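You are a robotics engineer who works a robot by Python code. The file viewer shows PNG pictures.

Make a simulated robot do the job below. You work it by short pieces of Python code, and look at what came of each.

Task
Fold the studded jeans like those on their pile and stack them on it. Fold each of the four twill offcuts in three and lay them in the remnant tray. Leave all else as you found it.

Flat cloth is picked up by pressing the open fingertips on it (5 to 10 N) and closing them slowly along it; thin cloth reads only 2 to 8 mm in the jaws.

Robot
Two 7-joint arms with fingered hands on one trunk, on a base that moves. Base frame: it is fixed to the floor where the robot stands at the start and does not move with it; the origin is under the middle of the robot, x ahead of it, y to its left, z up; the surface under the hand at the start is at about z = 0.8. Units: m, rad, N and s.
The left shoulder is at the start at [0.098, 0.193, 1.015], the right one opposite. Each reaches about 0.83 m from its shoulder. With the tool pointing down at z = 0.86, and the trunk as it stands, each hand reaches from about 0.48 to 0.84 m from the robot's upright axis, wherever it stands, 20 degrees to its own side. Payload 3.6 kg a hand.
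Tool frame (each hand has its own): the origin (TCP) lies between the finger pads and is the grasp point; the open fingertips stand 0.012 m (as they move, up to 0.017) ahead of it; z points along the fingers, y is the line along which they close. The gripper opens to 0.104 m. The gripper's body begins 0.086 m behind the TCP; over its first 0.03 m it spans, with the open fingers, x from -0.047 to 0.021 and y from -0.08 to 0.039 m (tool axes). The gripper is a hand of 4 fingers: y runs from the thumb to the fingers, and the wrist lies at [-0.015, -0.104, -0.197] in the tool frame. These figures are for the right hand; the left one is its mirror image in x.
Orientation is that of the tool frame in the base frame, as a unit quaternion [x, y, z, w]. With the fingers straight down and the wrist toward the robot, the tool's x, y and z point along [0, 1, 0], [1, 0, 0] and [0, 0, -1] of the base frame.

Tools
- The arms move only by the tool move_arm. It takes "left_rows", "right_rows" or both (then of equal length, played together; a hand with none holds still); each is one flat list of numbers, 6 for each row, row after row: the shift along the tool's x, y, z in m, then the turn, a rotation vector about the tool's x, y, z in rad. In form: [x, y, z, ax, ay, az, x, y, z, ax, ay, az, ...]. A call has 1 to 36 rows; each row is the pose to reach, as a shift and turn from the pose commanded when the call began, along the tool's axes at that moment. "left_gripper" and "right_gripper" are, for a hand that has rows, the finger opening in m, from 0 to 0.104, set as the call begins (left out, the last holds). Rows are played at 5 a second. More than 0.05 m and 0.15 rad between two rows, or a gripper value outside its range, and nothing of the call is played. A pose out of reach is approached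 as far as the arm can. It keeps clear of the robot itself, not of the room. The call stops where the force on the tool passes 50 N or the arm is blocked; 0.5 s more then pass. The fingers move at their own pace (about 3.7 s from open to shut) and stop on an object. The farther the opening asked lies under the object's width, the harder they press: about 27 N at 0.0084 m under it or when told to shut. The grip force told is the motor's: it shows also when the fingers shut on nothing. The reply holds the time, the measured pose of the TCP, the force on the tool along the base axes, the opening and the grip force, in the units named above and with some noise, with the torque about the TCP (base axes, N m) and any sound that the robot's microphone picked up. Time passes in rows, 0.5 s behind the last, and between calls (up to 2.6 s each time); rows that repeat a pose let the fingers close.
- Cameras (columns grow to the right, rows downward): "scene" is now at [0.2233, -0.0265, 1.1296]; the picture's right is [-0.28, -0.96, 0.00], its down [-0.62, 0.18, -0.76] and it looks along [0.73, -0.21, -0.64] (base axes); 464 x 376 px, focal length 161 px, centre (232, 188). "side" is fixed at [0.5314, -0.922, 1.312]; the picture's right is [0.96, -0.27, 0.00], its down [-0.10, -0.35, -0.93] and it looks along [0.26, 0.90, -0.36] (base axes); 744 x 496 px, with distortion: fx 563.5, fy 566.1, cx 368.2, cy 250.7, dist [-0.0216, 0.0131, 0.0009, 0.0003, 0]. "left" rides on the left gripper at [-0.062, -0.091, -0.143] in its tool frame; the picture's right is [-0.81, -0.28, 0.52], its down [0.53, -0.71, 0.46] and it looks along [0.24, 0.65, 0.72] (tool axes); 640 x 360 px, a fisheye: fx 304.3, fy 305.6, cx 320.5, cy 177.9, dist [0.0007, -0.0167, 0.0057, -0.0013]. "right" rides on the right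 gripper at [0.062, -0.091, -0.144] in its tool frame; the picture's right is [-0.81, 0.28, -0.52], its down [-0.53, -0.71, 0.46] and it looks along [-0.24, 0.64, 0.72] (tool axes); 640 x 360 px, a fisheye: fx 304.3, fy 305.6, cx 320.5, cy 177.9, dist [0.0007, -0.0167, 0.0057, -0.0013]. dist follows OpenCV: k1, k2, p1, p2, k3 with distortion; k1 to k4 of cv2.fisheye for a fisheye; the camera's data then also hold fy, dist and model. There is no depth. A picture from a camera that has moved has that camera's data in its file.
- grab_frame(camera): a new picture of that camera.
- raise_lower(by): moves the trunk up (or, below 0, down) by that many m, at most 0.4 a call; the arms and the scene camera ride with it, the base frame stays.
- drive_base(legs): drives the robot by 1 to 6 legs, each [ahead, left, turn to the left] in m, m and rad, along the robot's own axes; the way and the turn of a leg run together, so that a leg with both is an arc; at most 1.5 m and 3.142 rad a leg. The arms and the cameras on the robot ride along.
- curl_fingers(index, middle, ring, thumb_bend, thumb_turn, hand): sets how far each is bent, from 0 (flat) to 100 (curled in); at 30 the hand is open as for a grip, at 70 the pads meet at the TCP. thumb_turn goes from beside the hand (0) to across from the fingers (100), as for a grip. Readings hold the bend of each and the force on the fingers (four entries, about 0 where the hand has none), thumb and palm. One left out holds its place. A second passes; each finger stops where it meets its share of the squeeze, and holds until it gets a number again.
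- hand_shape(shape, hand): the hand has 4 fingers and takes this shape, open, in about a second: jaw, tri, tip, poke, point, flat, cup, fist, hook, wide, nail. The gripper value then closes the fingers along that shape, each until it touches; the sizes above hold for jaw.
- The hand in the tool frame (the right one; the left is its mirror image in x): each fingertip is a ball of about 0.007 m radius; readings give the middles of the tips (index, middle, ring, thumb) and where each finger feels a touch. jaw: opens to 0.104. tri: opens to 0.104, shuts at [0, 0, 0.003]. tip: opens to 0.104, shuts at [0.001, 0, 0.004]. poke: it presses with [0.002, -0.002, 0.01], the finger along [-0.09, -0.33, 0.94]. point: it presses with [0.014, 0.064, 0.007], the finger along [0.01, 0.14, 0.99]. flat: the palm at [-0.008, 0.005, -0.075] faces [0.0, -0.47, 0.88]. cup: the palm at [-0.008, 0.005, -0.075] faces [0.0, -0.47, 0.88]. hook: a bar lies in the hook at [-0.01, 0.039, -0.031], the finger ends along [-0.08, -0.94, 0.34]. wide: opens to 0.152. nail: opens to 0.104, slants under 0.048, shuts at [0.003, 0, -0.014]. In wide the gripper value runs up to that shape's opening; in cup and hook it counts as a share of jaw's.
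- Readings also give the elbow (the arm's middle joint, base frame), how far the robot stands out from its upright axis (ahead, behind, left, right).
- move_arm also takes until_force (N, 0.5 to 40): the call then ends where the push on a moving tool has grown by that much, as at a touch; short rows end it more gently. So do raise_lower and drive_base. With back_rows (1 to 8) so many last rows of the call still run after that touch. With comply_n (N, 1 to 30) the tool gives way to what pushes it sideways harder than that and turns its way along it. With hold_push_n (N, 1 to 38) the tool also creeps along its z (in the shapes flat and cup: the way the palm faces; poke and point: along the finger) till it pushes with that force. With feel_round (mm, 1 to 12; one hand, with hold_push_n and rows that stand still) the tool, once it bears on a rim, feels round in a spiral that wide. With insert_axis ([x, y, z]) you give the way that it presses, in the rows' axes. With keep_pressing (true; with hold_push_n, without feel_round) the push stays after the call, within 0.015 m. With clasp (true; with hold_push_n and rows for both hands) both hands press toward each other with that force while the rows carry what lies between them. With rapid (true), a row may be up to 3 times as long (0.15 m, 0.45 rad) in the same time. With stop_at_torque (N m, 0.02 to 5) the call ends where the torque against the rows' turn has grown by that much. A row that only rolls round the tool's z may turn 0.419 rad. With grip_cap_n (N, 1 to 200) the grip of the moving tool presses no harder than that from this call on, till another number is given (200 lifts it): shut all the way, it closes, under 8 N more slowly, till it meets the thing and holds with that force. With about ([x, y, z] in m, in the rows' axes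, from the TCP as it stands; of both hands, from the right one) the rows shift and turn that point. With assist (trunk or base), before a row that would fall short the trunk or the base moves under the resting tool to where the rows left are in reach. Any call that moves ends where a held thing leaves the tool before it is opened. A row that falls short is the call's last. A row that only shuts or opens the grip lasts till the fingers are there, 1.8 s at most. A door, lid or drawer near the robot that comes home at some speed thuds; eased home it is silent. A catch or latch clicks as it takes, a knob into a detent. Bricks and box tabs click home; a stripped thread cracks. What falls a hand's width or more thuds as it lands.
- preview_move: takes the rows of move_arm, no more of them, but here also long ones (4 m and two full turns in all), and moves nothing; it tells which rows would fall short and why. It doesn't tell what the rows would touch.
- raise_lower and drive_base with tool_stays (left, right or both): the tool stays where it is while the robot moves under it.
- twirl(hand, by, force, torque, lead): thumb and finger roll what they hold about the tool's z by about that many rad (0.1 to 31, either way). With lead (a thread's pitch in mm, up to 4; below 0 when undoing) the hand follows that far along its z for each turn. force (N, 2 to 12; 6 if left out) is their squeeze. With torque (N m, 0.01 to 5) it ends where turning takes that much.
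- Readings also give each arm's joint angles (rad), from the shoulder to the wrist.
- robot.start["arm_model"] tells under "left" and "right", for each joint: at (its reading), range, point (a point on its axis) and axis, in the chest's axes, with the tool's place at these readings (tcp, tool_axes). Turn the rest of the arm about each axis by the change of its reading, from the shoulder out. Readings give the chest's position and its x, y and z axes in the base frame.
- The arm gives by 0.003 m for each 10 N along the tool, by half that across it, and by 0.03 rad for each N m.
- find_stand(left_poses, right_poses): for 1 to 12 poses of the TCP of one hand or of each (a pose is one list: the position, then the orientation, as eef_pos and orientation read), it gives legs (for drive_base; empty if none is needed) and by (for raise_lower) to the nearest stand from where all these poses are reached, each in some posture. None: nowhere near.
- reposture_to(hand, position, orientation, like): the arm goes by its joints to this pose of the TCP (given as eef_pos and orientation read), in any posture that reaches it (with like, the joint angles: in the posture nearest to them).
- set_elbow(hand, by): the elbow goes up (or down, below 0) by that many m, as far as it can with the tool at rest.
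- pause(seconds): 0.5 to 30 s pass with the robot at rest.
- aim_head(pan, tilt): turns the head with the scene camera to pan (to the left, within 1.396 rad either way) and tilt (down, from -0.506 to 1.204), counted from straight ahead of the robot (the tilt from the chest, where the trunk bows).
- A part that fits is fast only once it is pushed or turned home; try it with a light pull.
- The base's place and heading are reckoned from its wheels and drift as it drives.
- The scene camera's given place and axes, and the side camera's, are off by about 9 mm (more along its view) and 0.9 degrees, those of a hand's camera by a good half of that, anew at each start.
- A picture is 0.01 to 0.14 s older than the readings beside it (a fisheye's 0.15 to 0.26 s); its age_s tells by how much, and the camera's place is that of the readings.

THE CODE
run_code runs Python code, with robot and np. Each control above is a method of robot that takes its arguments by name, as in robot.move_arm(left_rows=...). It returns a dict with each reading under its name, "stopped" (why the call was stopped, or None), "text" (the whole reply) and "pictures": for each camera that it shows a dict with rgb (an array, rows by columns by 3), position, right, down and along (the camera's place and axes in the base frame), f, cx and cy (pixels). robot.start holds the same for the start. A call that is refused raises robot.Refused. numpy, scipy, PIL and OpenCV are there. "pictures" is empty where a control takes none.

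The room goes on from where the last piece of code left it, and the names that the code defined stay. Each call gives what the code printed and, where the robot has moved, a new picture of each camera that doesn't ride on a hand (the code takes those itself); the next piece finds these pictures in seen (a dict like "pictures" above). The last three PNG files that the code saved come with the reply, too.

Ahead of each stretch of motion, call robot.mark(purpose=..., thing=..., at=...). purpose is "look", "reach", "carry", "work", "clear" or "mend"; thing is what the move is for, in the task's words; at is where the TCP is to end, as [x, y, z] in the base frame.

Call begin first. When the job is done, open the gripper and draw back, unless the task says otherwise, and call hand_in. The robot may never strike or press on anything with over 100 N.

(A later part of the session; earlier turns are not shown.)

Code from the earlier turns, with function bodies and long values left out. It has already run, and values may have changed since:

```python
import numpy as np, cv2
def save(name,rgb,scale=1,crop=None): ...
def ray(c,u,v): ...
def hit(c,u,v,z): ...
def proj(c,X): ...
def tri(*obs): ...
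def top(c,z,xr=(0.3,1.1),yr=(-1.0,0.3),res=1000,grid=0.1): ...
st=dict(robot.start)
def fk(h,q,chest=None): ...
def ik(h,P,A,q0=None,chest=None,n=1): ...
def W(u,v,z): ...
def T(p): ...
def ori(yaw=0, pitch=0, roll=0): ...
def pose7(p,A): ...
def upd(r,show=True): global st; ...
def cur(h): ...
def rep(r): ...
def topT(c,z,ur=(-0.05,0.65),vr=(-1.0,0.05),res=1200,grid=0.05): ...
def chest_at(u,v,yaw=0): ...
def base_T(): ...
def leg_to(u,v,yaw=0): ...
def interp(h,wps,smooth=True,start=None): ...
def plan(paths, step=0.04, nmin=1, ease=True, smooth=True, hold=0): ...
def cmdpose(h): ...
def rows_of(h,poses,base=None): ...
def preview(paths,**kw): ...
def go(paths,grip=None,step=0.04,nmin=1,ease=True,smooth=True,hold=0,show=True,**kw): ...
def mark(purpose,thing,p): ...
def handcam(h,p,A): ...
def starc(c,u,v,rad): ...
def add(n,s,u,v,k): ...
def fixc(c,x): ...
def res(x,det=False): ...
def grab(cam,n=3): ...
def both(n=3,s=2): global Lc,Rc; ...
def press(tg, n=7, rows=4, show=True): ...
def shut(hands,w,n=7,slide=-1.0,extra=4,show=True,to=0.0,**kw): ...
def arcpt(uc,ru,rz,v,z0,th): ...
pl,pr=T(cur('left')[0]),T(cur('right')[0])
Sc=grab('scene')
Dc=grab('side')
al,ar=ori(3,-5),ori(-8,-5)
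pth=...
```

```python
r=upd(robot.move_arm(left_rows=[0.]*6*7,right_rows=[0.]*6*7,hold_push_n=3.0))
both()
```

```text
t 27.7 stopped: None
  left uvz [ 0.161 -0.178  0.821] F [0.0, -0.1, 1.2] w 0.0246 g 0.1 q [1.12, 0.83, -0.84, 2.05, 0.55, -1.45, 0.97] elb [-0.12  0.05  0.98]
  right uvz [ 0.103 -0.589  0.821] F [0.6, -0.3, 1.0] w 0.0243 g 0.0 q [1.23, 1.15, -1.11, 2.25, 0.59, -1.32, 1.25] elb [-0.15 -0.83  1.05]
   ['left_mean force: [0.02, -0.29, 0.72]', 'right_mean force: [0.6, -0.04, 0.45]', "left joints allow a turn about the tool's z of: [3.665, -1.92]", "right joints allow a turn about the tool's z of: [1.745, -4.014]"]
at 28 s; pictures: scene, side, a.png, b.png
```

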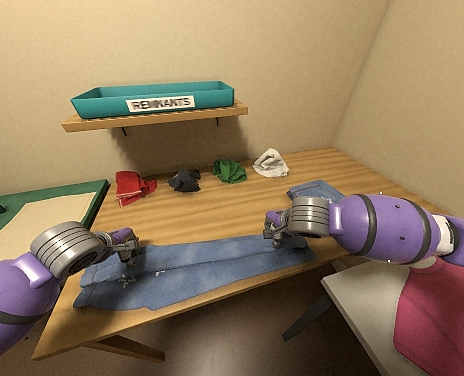

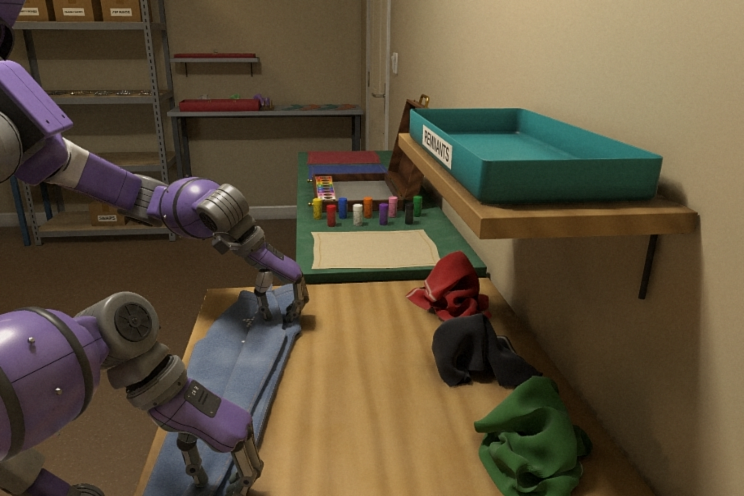

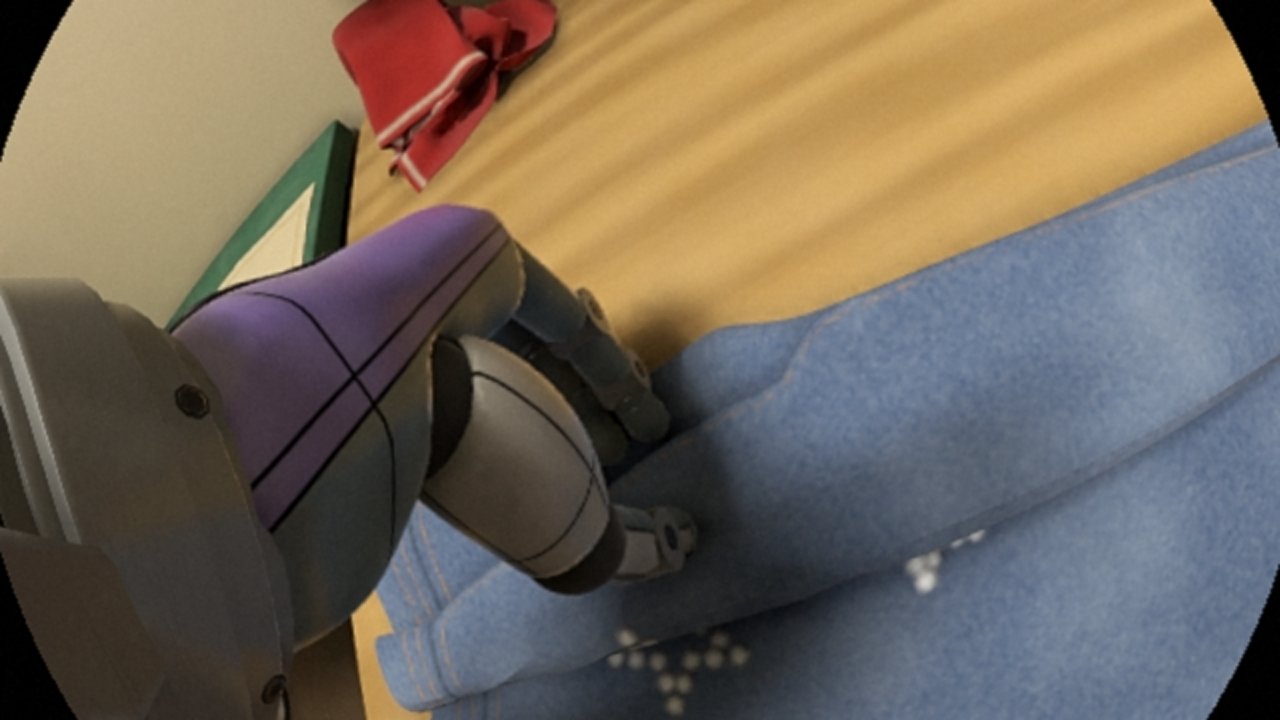

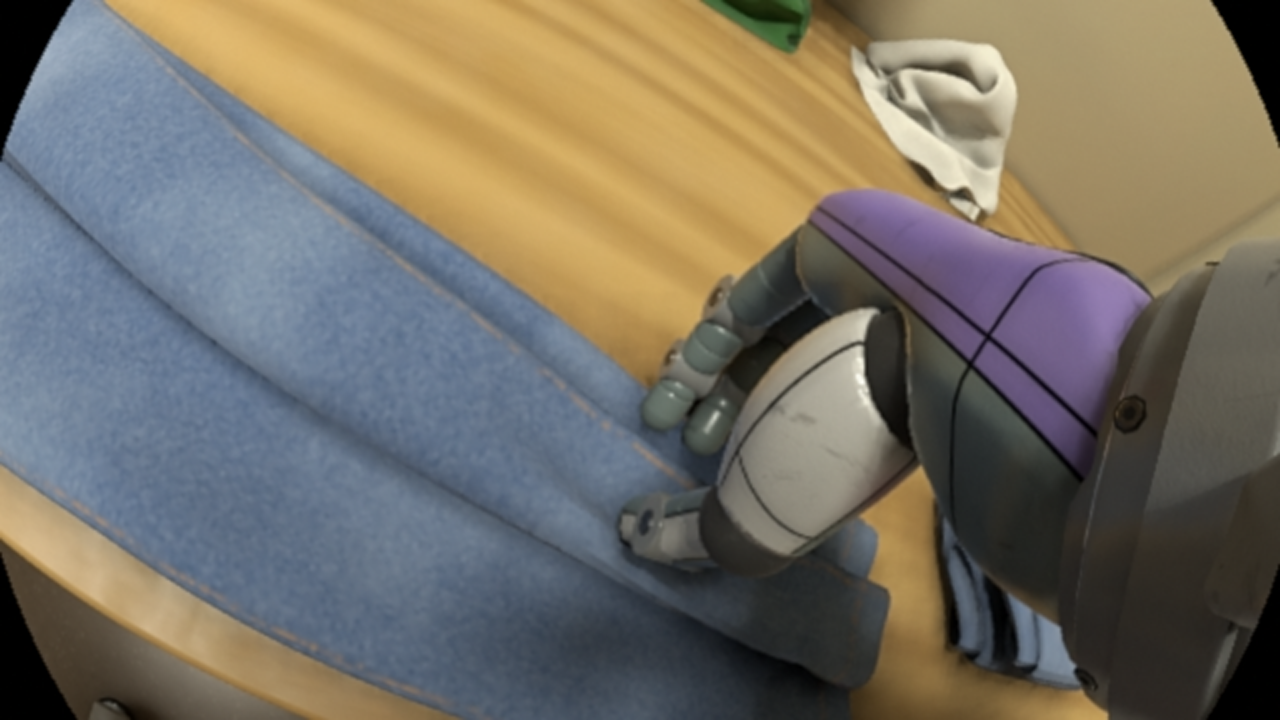

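```python
def shut0(hands,w,slide=-1.0,extra=3,show=True,**kw):
    k=int(np.ceil(w/0.0056)); rows=[]
    for i in range(1,k+extra+1): rows+=[0,slide*w/2*min(1,i/k),0,0,0,0]
    a={h+'_rows':[float(x) for x in rows] for h in hands}; a.update({h+'_gripper':0.0 for h in hands})
    r=upd(robot.move_arm(**a,**kw),show)
    if show: print({h:st[h+'_fingertips'] for h in hands})
    return r
r=shut0(['left','right'],0.024)
both(s=1); save('a.png',Lc['rgb'],4,(240,120,480,330)); save('b.png',Rc['rgb'],4,(200,120,440,330))
```

```text
t 29.8 stopped: None
  left uvz [ 0.149 -0.179  0.822] F [-0.5, -1.8, 1.0] w 0.0 g 27.2 q [1.1, 0.84, -0.84, 2.1, 0.54, -1.47, 0.99] elb [-0.12  0.05  0.98]
  right uvz [ 0.09  -0.588  0.821] F [0.9, 0.6, 1.1] w 0.0 g 27.5 q [1.21, 1.17, -1.11, 2.3, 0.57, -1.33, 1.28] elb [-0.16 -0.83  1.06]
   ['left_mean force: [0.08, -1.19, 0.87]', 'right_mean force: [0.94, 0.69, 1.19]', "left joints allow a turn about the tool's z of: [3.84, -0.698]", "right joints allow a turn about the tool's z of: [1.745, -4.014]"]
{'left': [[-0.0073, 0.0006, 0.0038], [0.0101, 0.002, 0.0056], [0.0283, -0.0005, 0.0001], [0.002, -0.0051, 0.0045]], 'right': [[0.006, 0.0031, 0.0039], [-0.0076, 0.0019, 0.004], [-0.0277, -0.0003, 0.0009], [0.0011, -0.0083, 0.0033]]}
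at 30 s; pictures: scene, side, a.png, b.png
```

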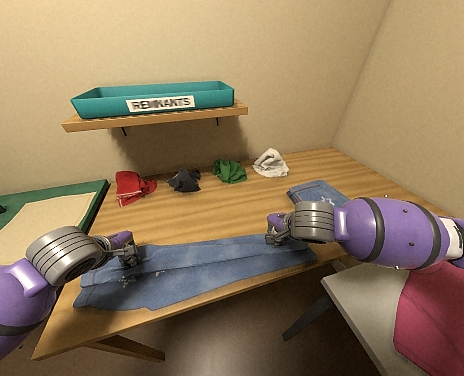

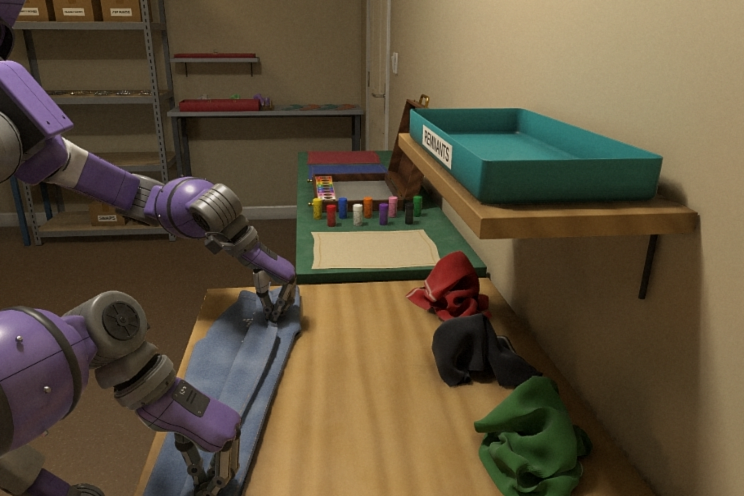

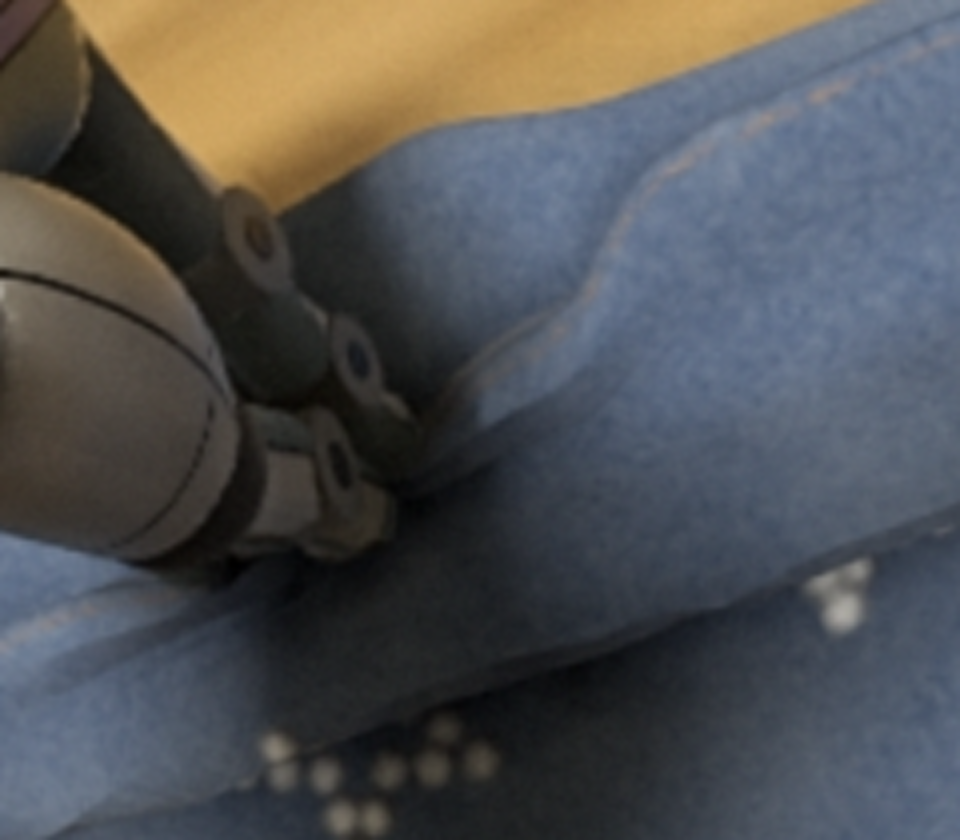

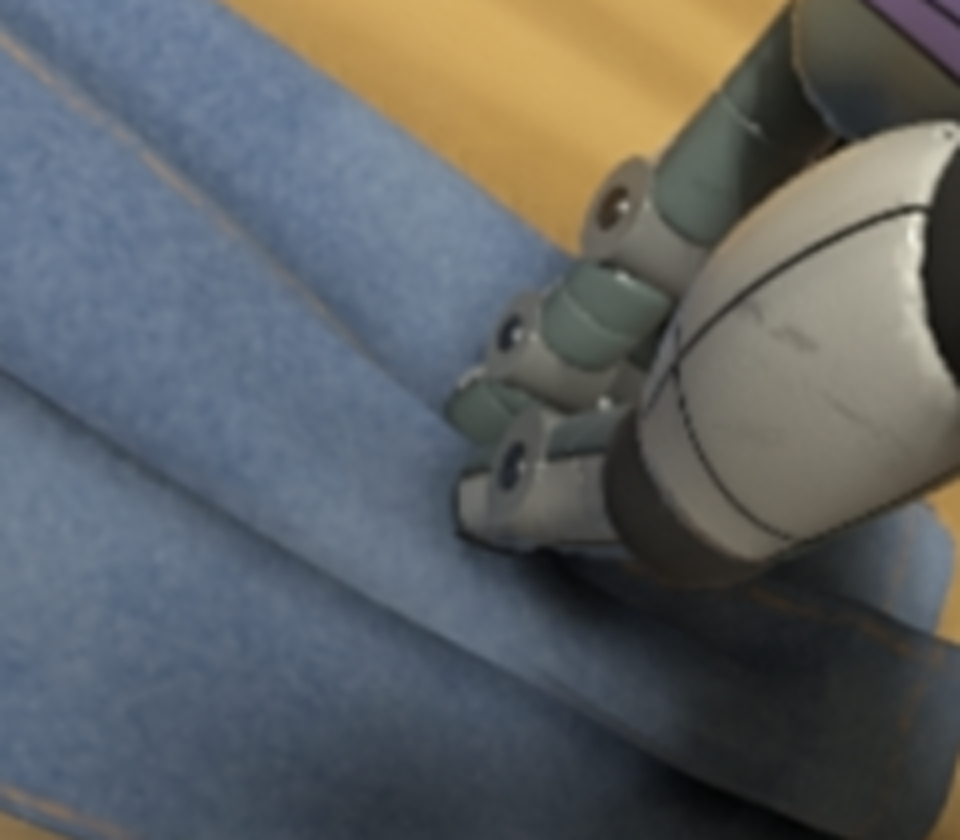

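```python
pth={'left':[(W(0.138,-0.179,0.842),ori(2,0)),(W(0.112,-0.179,0.855),ori(0,8))],'right':[(W(0.085,-0.589,0.834),ori(-6,0)),(W(0.072,-0.59,0.842),ori(-4,8))]}
mark('mend','studded jeans',pth['left'][-1][0])
r=go(pth,step=0.012)
both()
```

```text
t 31.9 stopped: None
  left uvz [ 0.112 -0.178  0.854] F [-0.4, -0.9, -0.3] w 0.0 g 27.4 q [0.95, 1.0, -0.82, 2.4, 0.3, -1.4, 1.12] elb [-0.16  0.08  1.  ]
  right uvz [ 0.072 -0.589  0.842] F [0.9, 1.9, 0.1] w 0.0 g 26.6 q [1.08, 1.3, -1.13, 2.48, 0.23, -1.24, 1.42] elb [-0.2  -0.85  1.08]
   ["left joints allow a turn about the tool's z of: [4.363, -0.698]", "right joints allow a turn about the tool's z of: [1.396, -0.873]"]
  err left [ 0.0001  0.0007 -0.0007] 0.003
  err right [ 0.0003  0.0007 -0.0002] 0.009
at 32 s; pictures: scene, side, a.png, b.png
```

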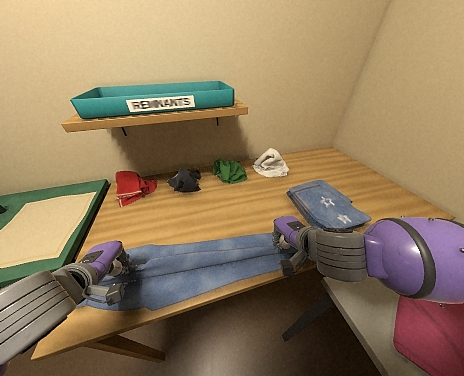

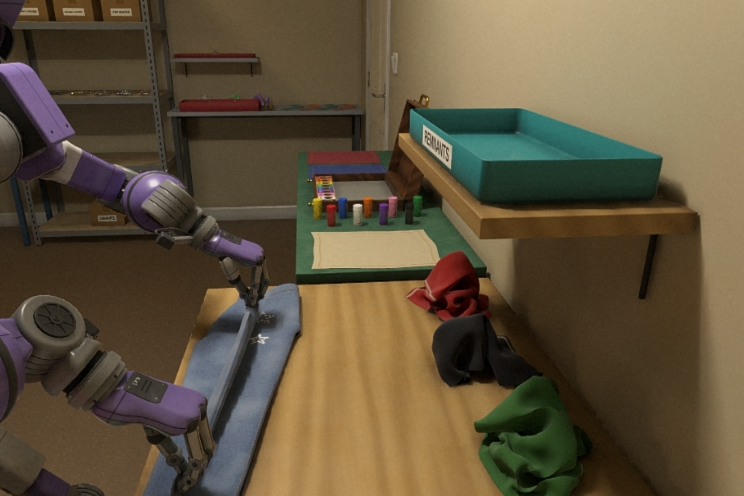

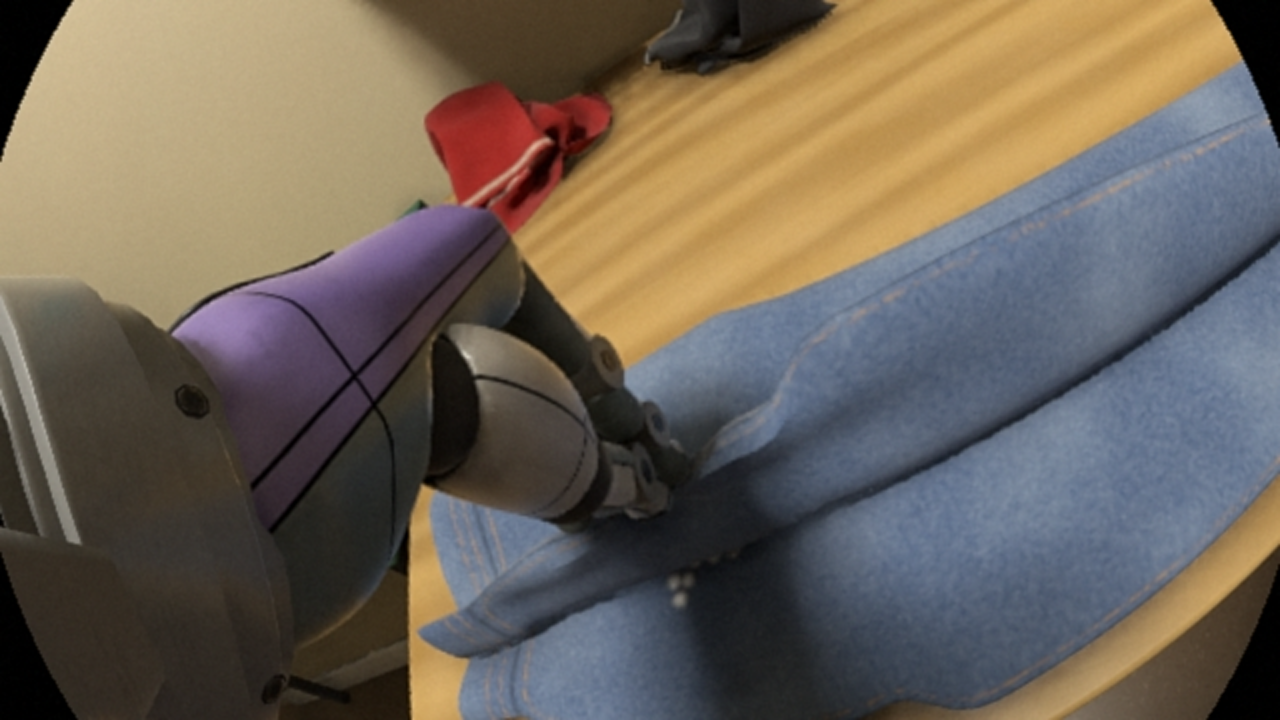

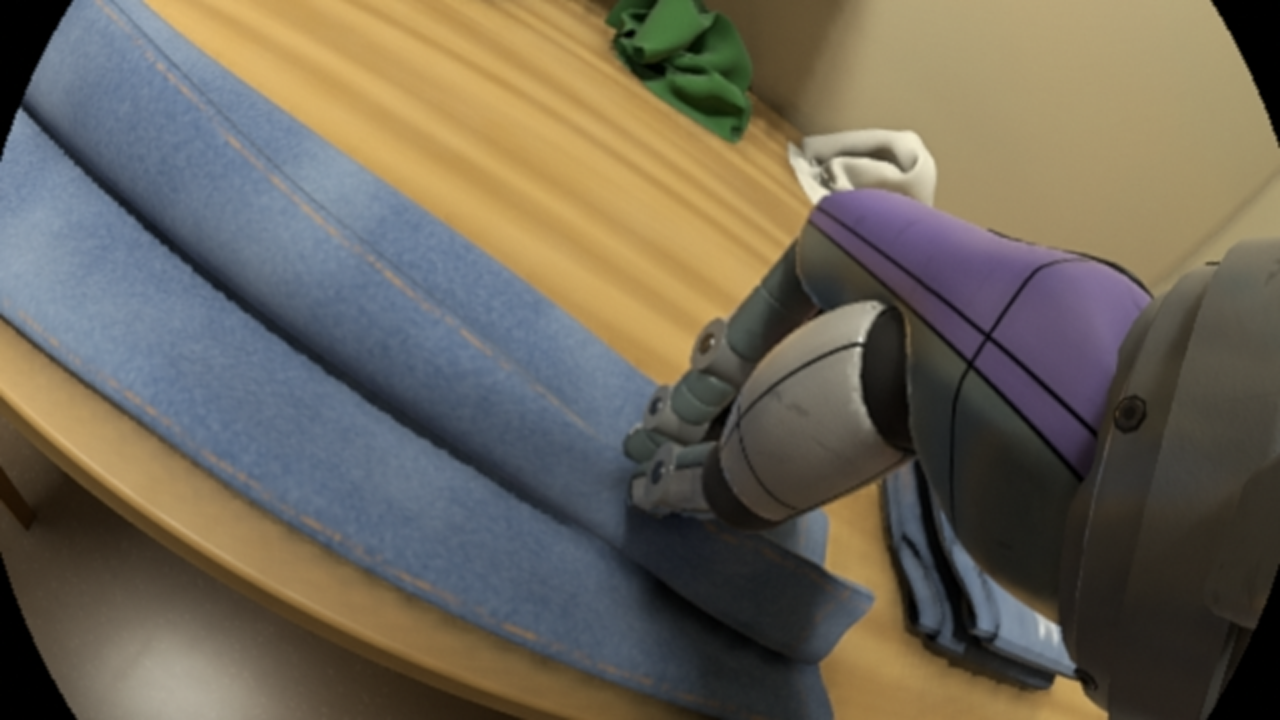

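```python
mark('mend','studded jeans',W(0.045,-0.59,0.824))
r=upd(robot.drive_base(legs=[[-0.08,0,0]],tool_stays='both')); print(base_T())
pth={'left':[(W(0.088,-0.178,0.849),ori(0,24)),(W(0.066,-0.177,0.828),ori(0,42))],'right':[(W(0.057,-0.591,0.837),ori(-2,24)),(W(0.042,-0.592,0.825),ori(0,42))]}
pv=preview(pth,step=0.02)
if 'every row' in pv['text']:
    r=go(pth,step=0.02); both()
```

```text
t 34.5 stopped: None
  left uvz [ 0.111 -0.178  0.855] F [-0.5, -1.1, -0.5] w 0.0 g 27.4 q [1.11, 0.86, -0.83, 2.11, 0.39, -1.33, 0.97] elb [-0.2   0.06  0.99]
  right uvz [ 0.072 -0.589  0.842] F [0.4, 1.5, 0.0] w 0.0 g 26.7 q [1.2, 1.14, -1.07, 2.22, 0.38, -1.19, 1.24] elb [-0.24 -0.82  1.05]
(np.float64(-0.41732176391842246), np.float64(-0.3579981918390322), np.float64(-0.11459155902616475))
10 rows: every row is in reach
left fingertips at the last pose, as now bent (base frame): [[0.538, 0.041, 0.826], [0.544, 0.057, 0.826], [0.542, 0.074, 0.827], [0.537, 0.05, 0.822]]
right fingertips at the last pose, as now bent (base frame): [[0.452, -0.353, 0.824], [0.448, -0.369, 0.823], [0.442, -0.387, 0.824], [0.443, -0.359, 0.817]]
t 37.6 stopped: None
  left uvz [ 0.067 -0.177  0.828] F [-1.9, -0.1, 0.3] w 0.0 g 26.5 q [0.56, 0.92, -0.84, 2.2, -0.78, -0.98, 1.54] elb [-0.31  0.07  0.95]
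  right uvz [ 0.042 -0.592  0.825] F [0.9, 2.8, 0.7] w 0.0 g 26.3 q [0.71, 1.19, -1.12, 2.23, -0.88, -1.06, 1.88] elb [-0.3  -0.83  1.02]
   ["left joints allow a turn about the tool's z of: [1.745, -2.618]", "right joints allow a turn about the tool's z of: [2.618, -1.222]"]
  err left [ 0.0007  0.     -0.0001] 0.008
  err right [-0.0003  0.0005  0.    ] 0.003
at 38 s; pictures: scene, side, a.png, b.png
```

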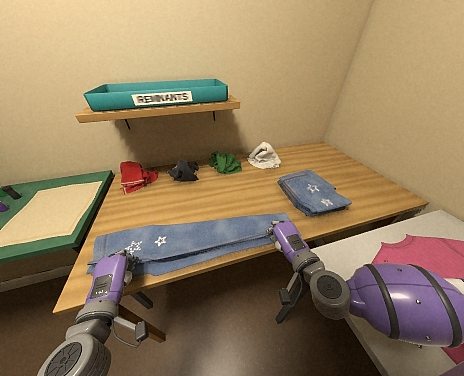

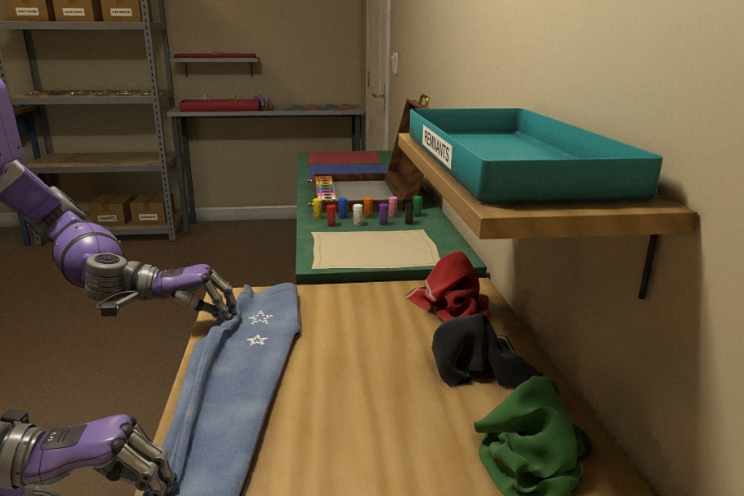

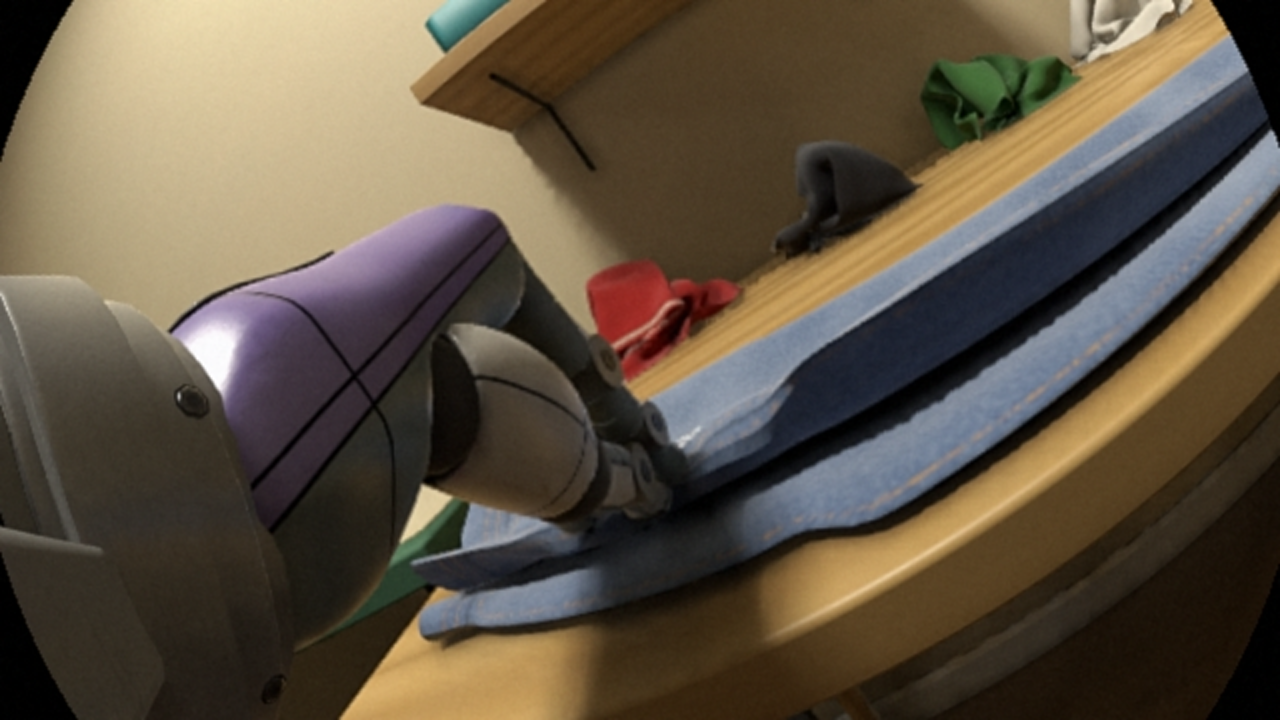

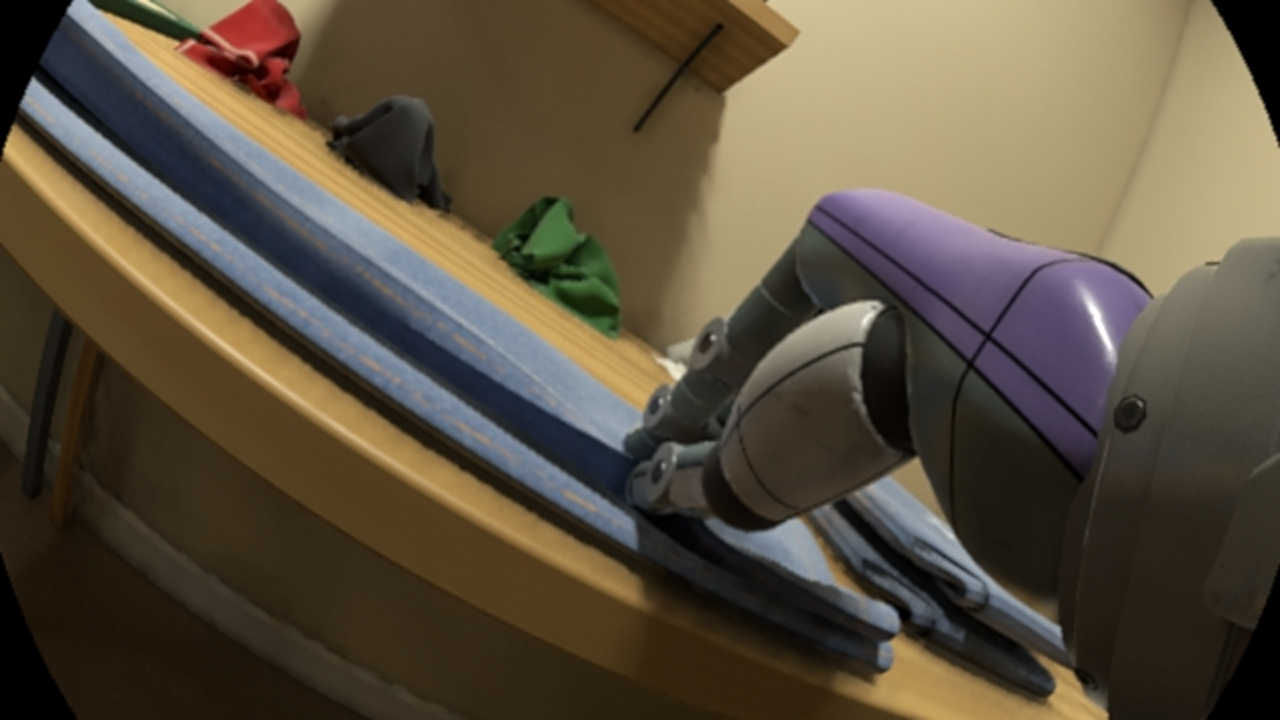

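```python
pth={'left':[(W(0.063,-0.177,0.829),ori(0,38)),(W(0.045,-0.177,0.828),ori(0,28)),(W(0.012,-0.177,0.826),ori(0,20)),(W(-0.005,-0.177,0.86),ori(0,12))],
     'right':[(W(0.039,-0.592,0.828),ori(0,38)),(W(0.022,-0.592,0.827),ori(0,28)),(W(-0.008,-0.592,0.826),ori(0,20)),(W(-0.02,-0.592,0.86),ori(0,12))]}
mark('clear','studded jeans',pth['right'][-1][0])
r=go(pth,grip={'left':0.022,'right':0.022},step=0.014)
both(); Sc=grab('scene'); save('c.png',topT(Sc,0.808,(-0.03,0.3),(-0.8,0.02),1700))
```

```text
t 40.8 stopped: None
  left uvz [-0.001 -0.177  0.847] F [-0.2, 0.6, -0.4] w 0.023 g 0.0 q [0.73, 1.04, -0.8, 2.51, 0.03, -1.36, 1.21] elb [-0.28  0.09  0.99]
  right uvz [-0.016 -0.593  0.84 ] F [0.0, -0.5, 0.2] w 0.025 g 0.1 q [0.87, 1.38, -1.06, 2.51, -0.04, -1.1, 1.49] elb [-0.3  -0.85  1.08]
   ['left hand out of reach, approached as far as the arm can: row 12 (row 12: joint 4 at its end (1 is at the shoulder); short by 0.007 m and 0.017 rad)', 'right hand out of reach, approached as far as the arm can: row 12 (row 12: joint 4 at its end (1 is at the shoulder); short by 0.012 m and 0.035 rad)', "left joints allow a turn about the tool's z of: [5.236, -1.745]", "right joints allow a turn about the tool's z of: [0.0, -0.698]"]
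  err left [ 0.0044 -0.0002 -0.0134] 0.039
  err right [ 0.0045 -0.0012 -0.0196] 0.055
at 41 s; pictures: scene, side, a.png, b.png, c.png
```

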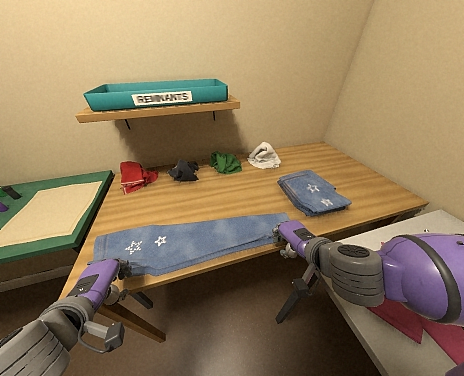

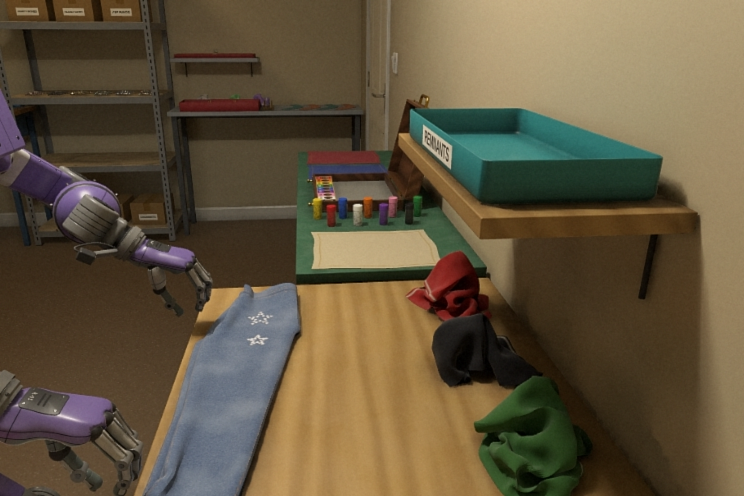

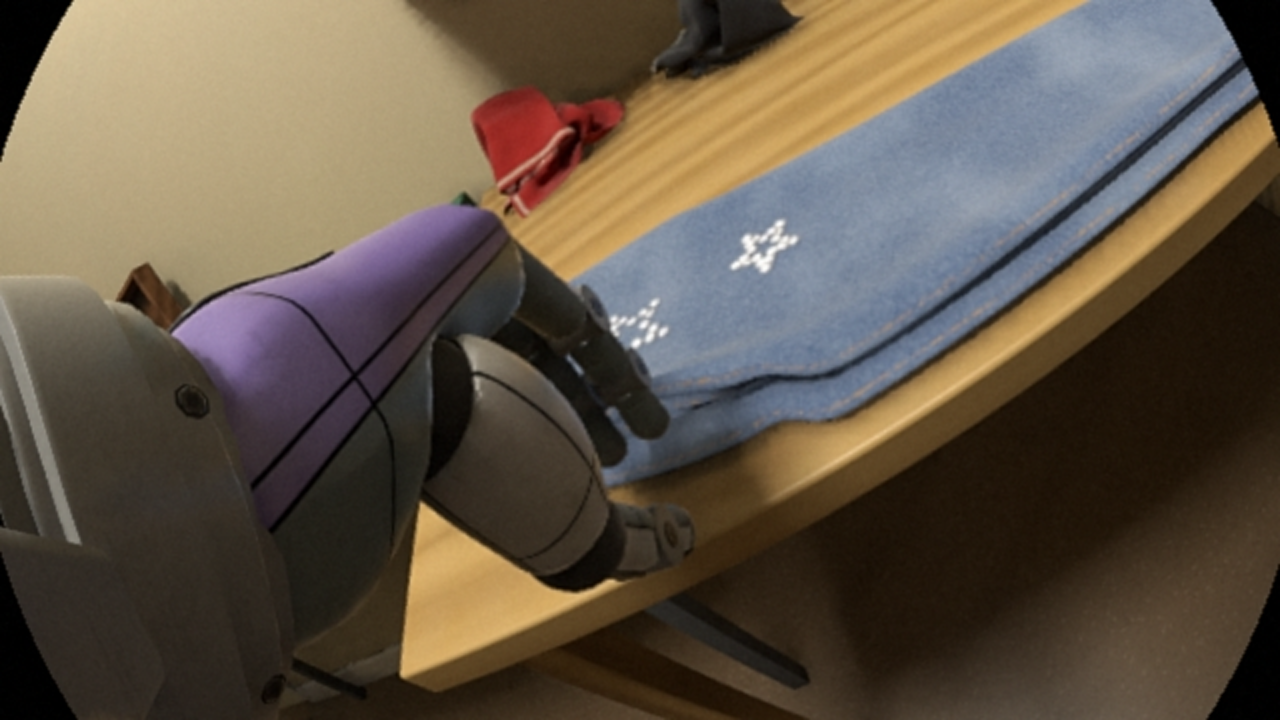

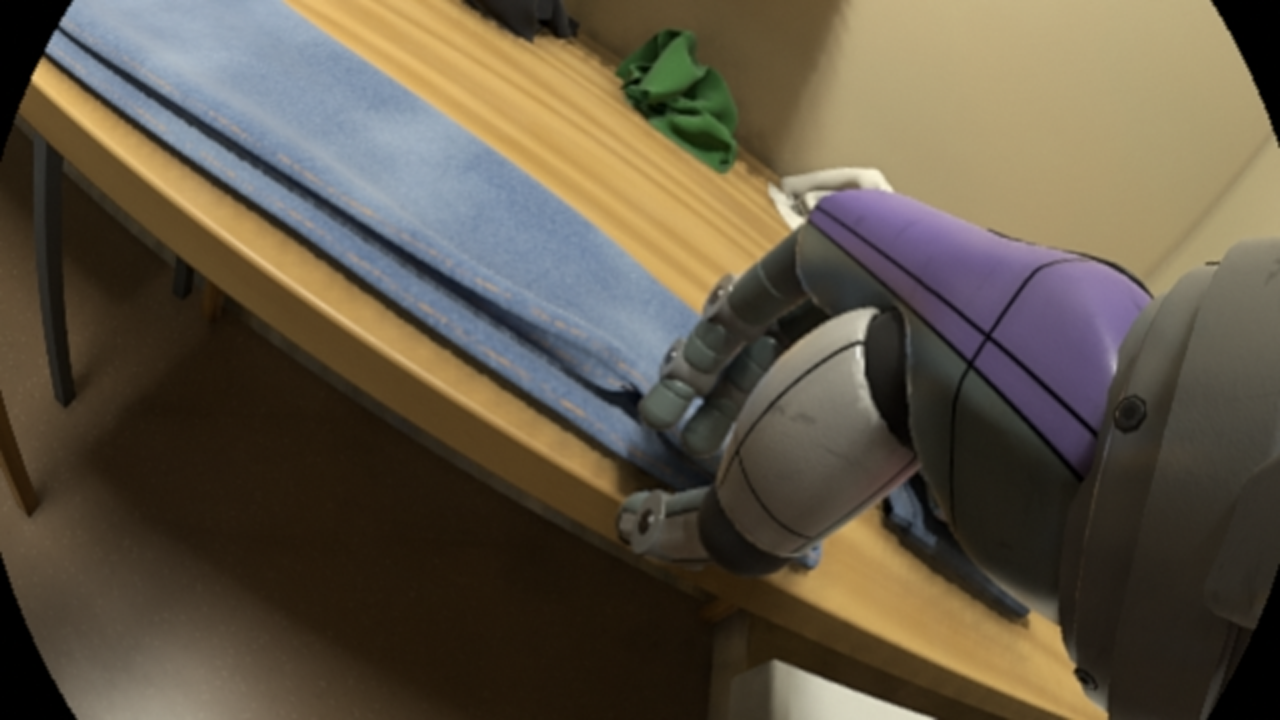

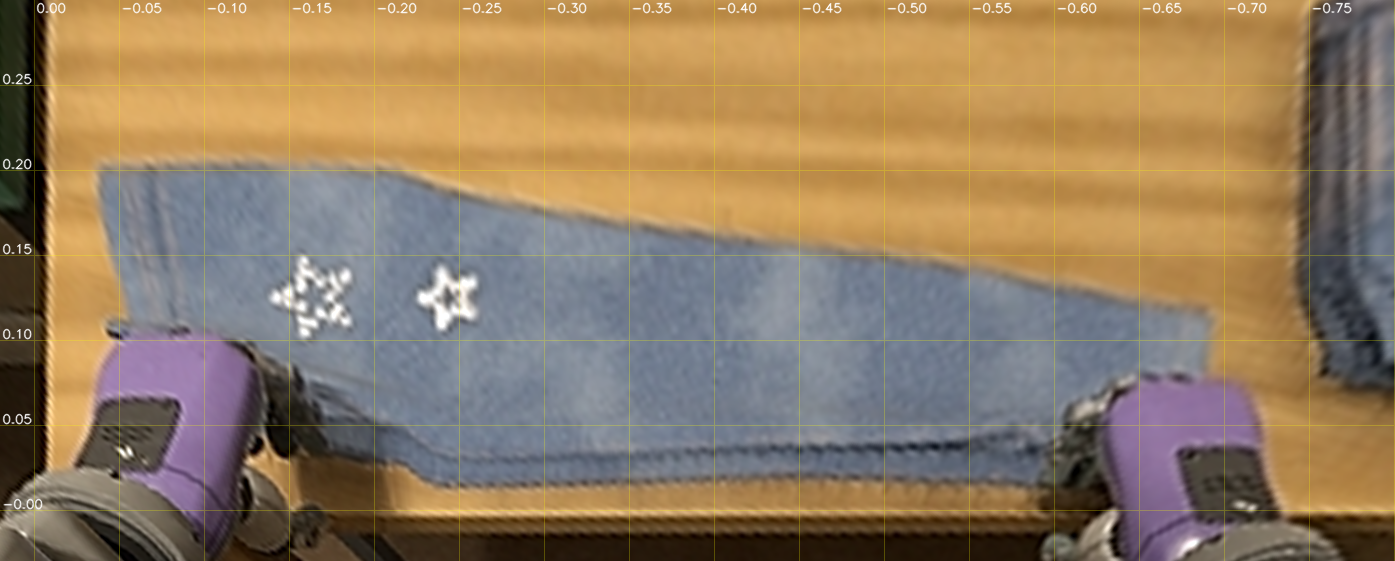

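```python
def tst(h,seq):
    print(h,seq); r=preview({h:[(W(u,v,z),ori(y,p)) for u,v,z,y,p in seq]})
tst('right',[(0.05,-0.62,0.9,-30,0),(0.07,-0.68,0.86,-90,-10),(0.07,-0.68,0.81,-90,-10),(0.08,-0.54,0.95,-90,15),(0.09,-0.39,0.83,-90,45)])
tst('right',[(0.05,-0.62,0.9,30,0),(0.07,-0.68,0.86,90,10),(0.07,-0.68,0.81,90,10),(0.08,-0.54,0.95,90,-15),(0.09,-0.39,0.83,90,-45)])
tst('left',[(0.07,-0.4,0.9,-50,0),(0.07,-0.68,0.86,-90,-5),(0.07,-0.68,0.81,-90,-5),(0.08,-0.54,0.95,-90,15),(0.09,-0.39,0.83,-90,45)])
tst('left',[(0.08,-0.12,0.9,30,0),(0.14,-0.06,0.86,90,-10),(0.14,-0.06,0.81,90,-10),(0.14,-0.29,1.02,90,15),(0.14,-0.52,0.84,90,45)])
tst('left',[(0.08,-0.12,0.9,-30,0),(0.14,-0.06,0.86,-90,10),(0.14,-0.06,0.81,-90,10),(0.14,-0.29,1.02,-90,-15),(0.14,-0.52,0.84,-90,-45)])
tst('right',[(0.1,-0.4,0.9,50,0),(0.14,-0.06,0.86,90,-5),(0.14,-0.06,0.81,90,-5),(0.14,-0.29,1.02,90,15),(0.14,-0.52,0.84,90,45)])
```

```text
right [(0.05, -0.62, 0.9, -30, 0), (0.07, -0.68, 0.86, -90, -10), (0.07, -0.68, 0.81, -90, -10), (0.08, -0.54, 0.95, -90, 15), (0.09, -0.39, 0.83, -90, 45)]
30 rows: right hand would fall short: row 28, 29, 30 (row 28: the arm would meet the robot's body; short by 0.009 m and 0.017 rad; no clear posture reaches the last pose from here; it does with the base 0.071 m ahead and 0.071 to the left and the trunk moved by -0.15; it does with the tool turned by [0.524, -0.087, 0.0] rad about the base axes; with assist the robot looks for a place from which the rows are in reach)
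right fingertips at the last pose, as now bent (base frame): [[0.529, -0.184, 0.841], [0.512, -0.181, 0.84], [0.496, -0.176, 0.844], [0.527, -0.156, 0.815]]
right [(0.05, -0.62, 0.9, 30, 0), (0.07, -0.68, 0.86, 90, 10), (0.07, -0.68, 0.81, 90, 10), (0.08, -0.54, 0.95, 90, -15), (0.09, -0.39, 0.83, 90, -45)]
30 rows: every row is in reach
right fingertips at the last pose, as now bent (base frame): [[0.521, -0.155, 0.814], [0.538, -0.159, 0.815], [0.555, -0.158, 0.817], [0.523, -0.182, 0.842]]
left [(0.07, -0.4, 0.9, -50, 0), (0.07, -0.68, 0.86, -90, -5), (0.07, -0.68, 0.81, -90, -5), (0.08, -0.54, 0.95, -90, 15), (0.09, -0.39, 0.83, -90, 45)]
31 rows: left hand would fall short: row 17, 18, 19, 20 (row 17: joint 2 at its end (1 is at the shoulder); short by 0.022 m and 0.087 rad; another posture of the arm reaches the last pose; with assist the robot looks for a place from which the rows are in reach)
left fingertips at the last pose, as now bent (base frame): [[0.516, -0.183, 0.841], [0.533, -0.185, 0.84], [0.55, -0.185, 0.842], [0.526, -0.157, 0.815]]
left [(0.08, -0.12, 0.9, 30, 0), (0.14, -0.06, 0.86, 90, -10), (0.14, -0.06, 0.81, 90, -10), (0.14, -0.29, 1.02, 90, 15), (0.14, -0.52, 0.84, 90, 45)]
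36 rows: left hand would fall short: row 29, 30, 31, 32, 33, 34, 35, 36 (row 29: the arm would meet the robot's body; short by 0.016 m and 0.035 rad; no clear posture reaches the last pose from here; it does with the base 0.0 m ahead and -0.45 to the left; with assist the robot looks for a place from which the rows are in reach)
left fingertips at the last pose, as now bent (base frame): [[0.561, -0.289, 0.851], [0.544, -0.287, 0.85], [0.527, -0.286, 0.852], [0.55, -0.315, 0.825]]
left [(0.08, -0.12, 0.9, -30, 0), (0.14, -0.06, 0.86, -90, 10), (0.14, -0.06, 0.81, -90, 10), (0.14, -0.29, 1.02, -90, -15), (0.14, -0.52, 0.84, -90, -45)]
36 rows: left hand would fall short: row 34, 35, 36 (row 34: joint 2 at its end (1 is at the shoulder); short by 0.026 m and 0.035 rad; no clear posture reaches the last pose from here; it does with the base 0.071 m ahead and -0.071 to the left and the trunk moved by -0.15; it does with the tool turned by [-0.401, -0.192, -0.262] rad about the base axes; with assist the robot looks for a place from which the rows are in reach)
left fingertips at the last pose, as now bent (base frame): [[0.545, -0.314, 0.824], [0.561, -0.316, 0.825], [0.578, -0.321, 0.827], [0.555, -0.289, 0.852]]
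right [(0.1, -0.4, 0.9, 50, 0), (0.14, -0.06, 0.86, 90, -5), (0.14, -0.06, 0.81, 90, -5), (0.14, -0.29, 1.02, 90, 15), (0.14, -0.52, 0.84, 90, 45)]
39 rows: right hand would fall short: row 16, 17, 18, 19, 20, 21, 22 (row 16: joint 2 at its end (1 is at the shoulder); short by 0.01 m and 0.017 rad; another posture of the arm reaches the last pose; with assist the robot looks for a place from which the rows are in reach)
right fingertips at the last pose, as now bent (base frame): [[0.551, -0.286, 0.851], [0.567, -0.29, 0.85], [0.584, -0.295, 0.854], [0.552, -0.314, 0.825]]
at 41 s; pictures: scene, side
```

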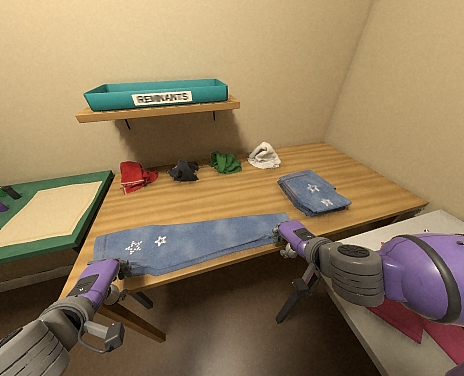

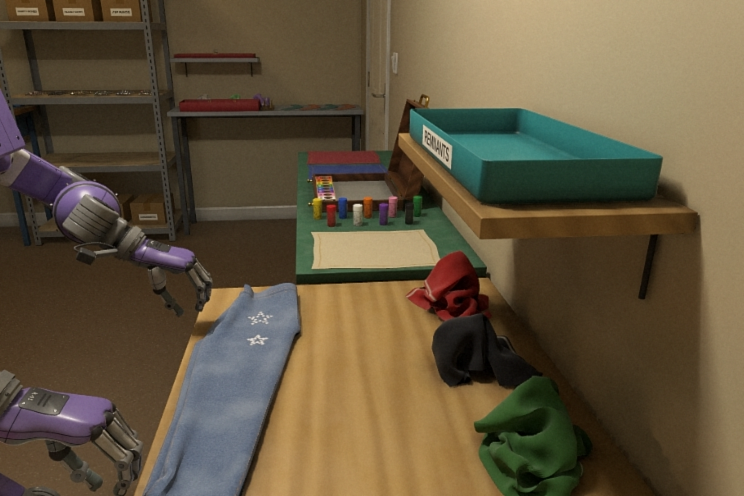

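```python
pth={'right':[(W(0.03,-0.63,0.885),ori(35,10)),(W(0.068,-0.682,0.865),ori(90,10))],'left':[(W(0.06,-0.13,0.895),ori(-35,10)),(W(0.145,-0.06,0.885),ori(-90,10))]}
mark('reach','studded jeans',pth['right'][-1][0])
r=go(pth,grip={'left':0.042,'right':0.038})
both(); Sc=grab('scene'); save('c.png',topT(Sc,0.808,(-0.03,0.3),(-0.8,0.02),1700))
```

```text
t 44.2 stopped: None
  left uvz [ 0.144 -0.061  0.884] F [0.0, 0.2, 0.0] w 0.0403 g 0.2 q [1.57, 0.78, -0.83, 0.88, 1.9, -1.64, -1.57] elb [-0.13  0.04  1.06]
  right uvz [ 0.068 -0.682  0.865] F [-0.1, 0.1, -0.2] w 0.039 g 0.0 q [1.37, 1.08, -0.89, 1.26, 2.09, -1.48, -1.55] elb [-0.21 -0.81  1.06]
   ["left joints allow a turn about the tool's z of: [0.524, -4.363]", "right joints allow a turn about the tool's z of: [4.014, -1.745]"]
  err right [-0.0002  0.0001  0.0001] 0.001
  err left [-0.0008 -0.001  -0.0006] 0.008
at 44 s; pictures: scene, side, a.png, b.png, c.png
```

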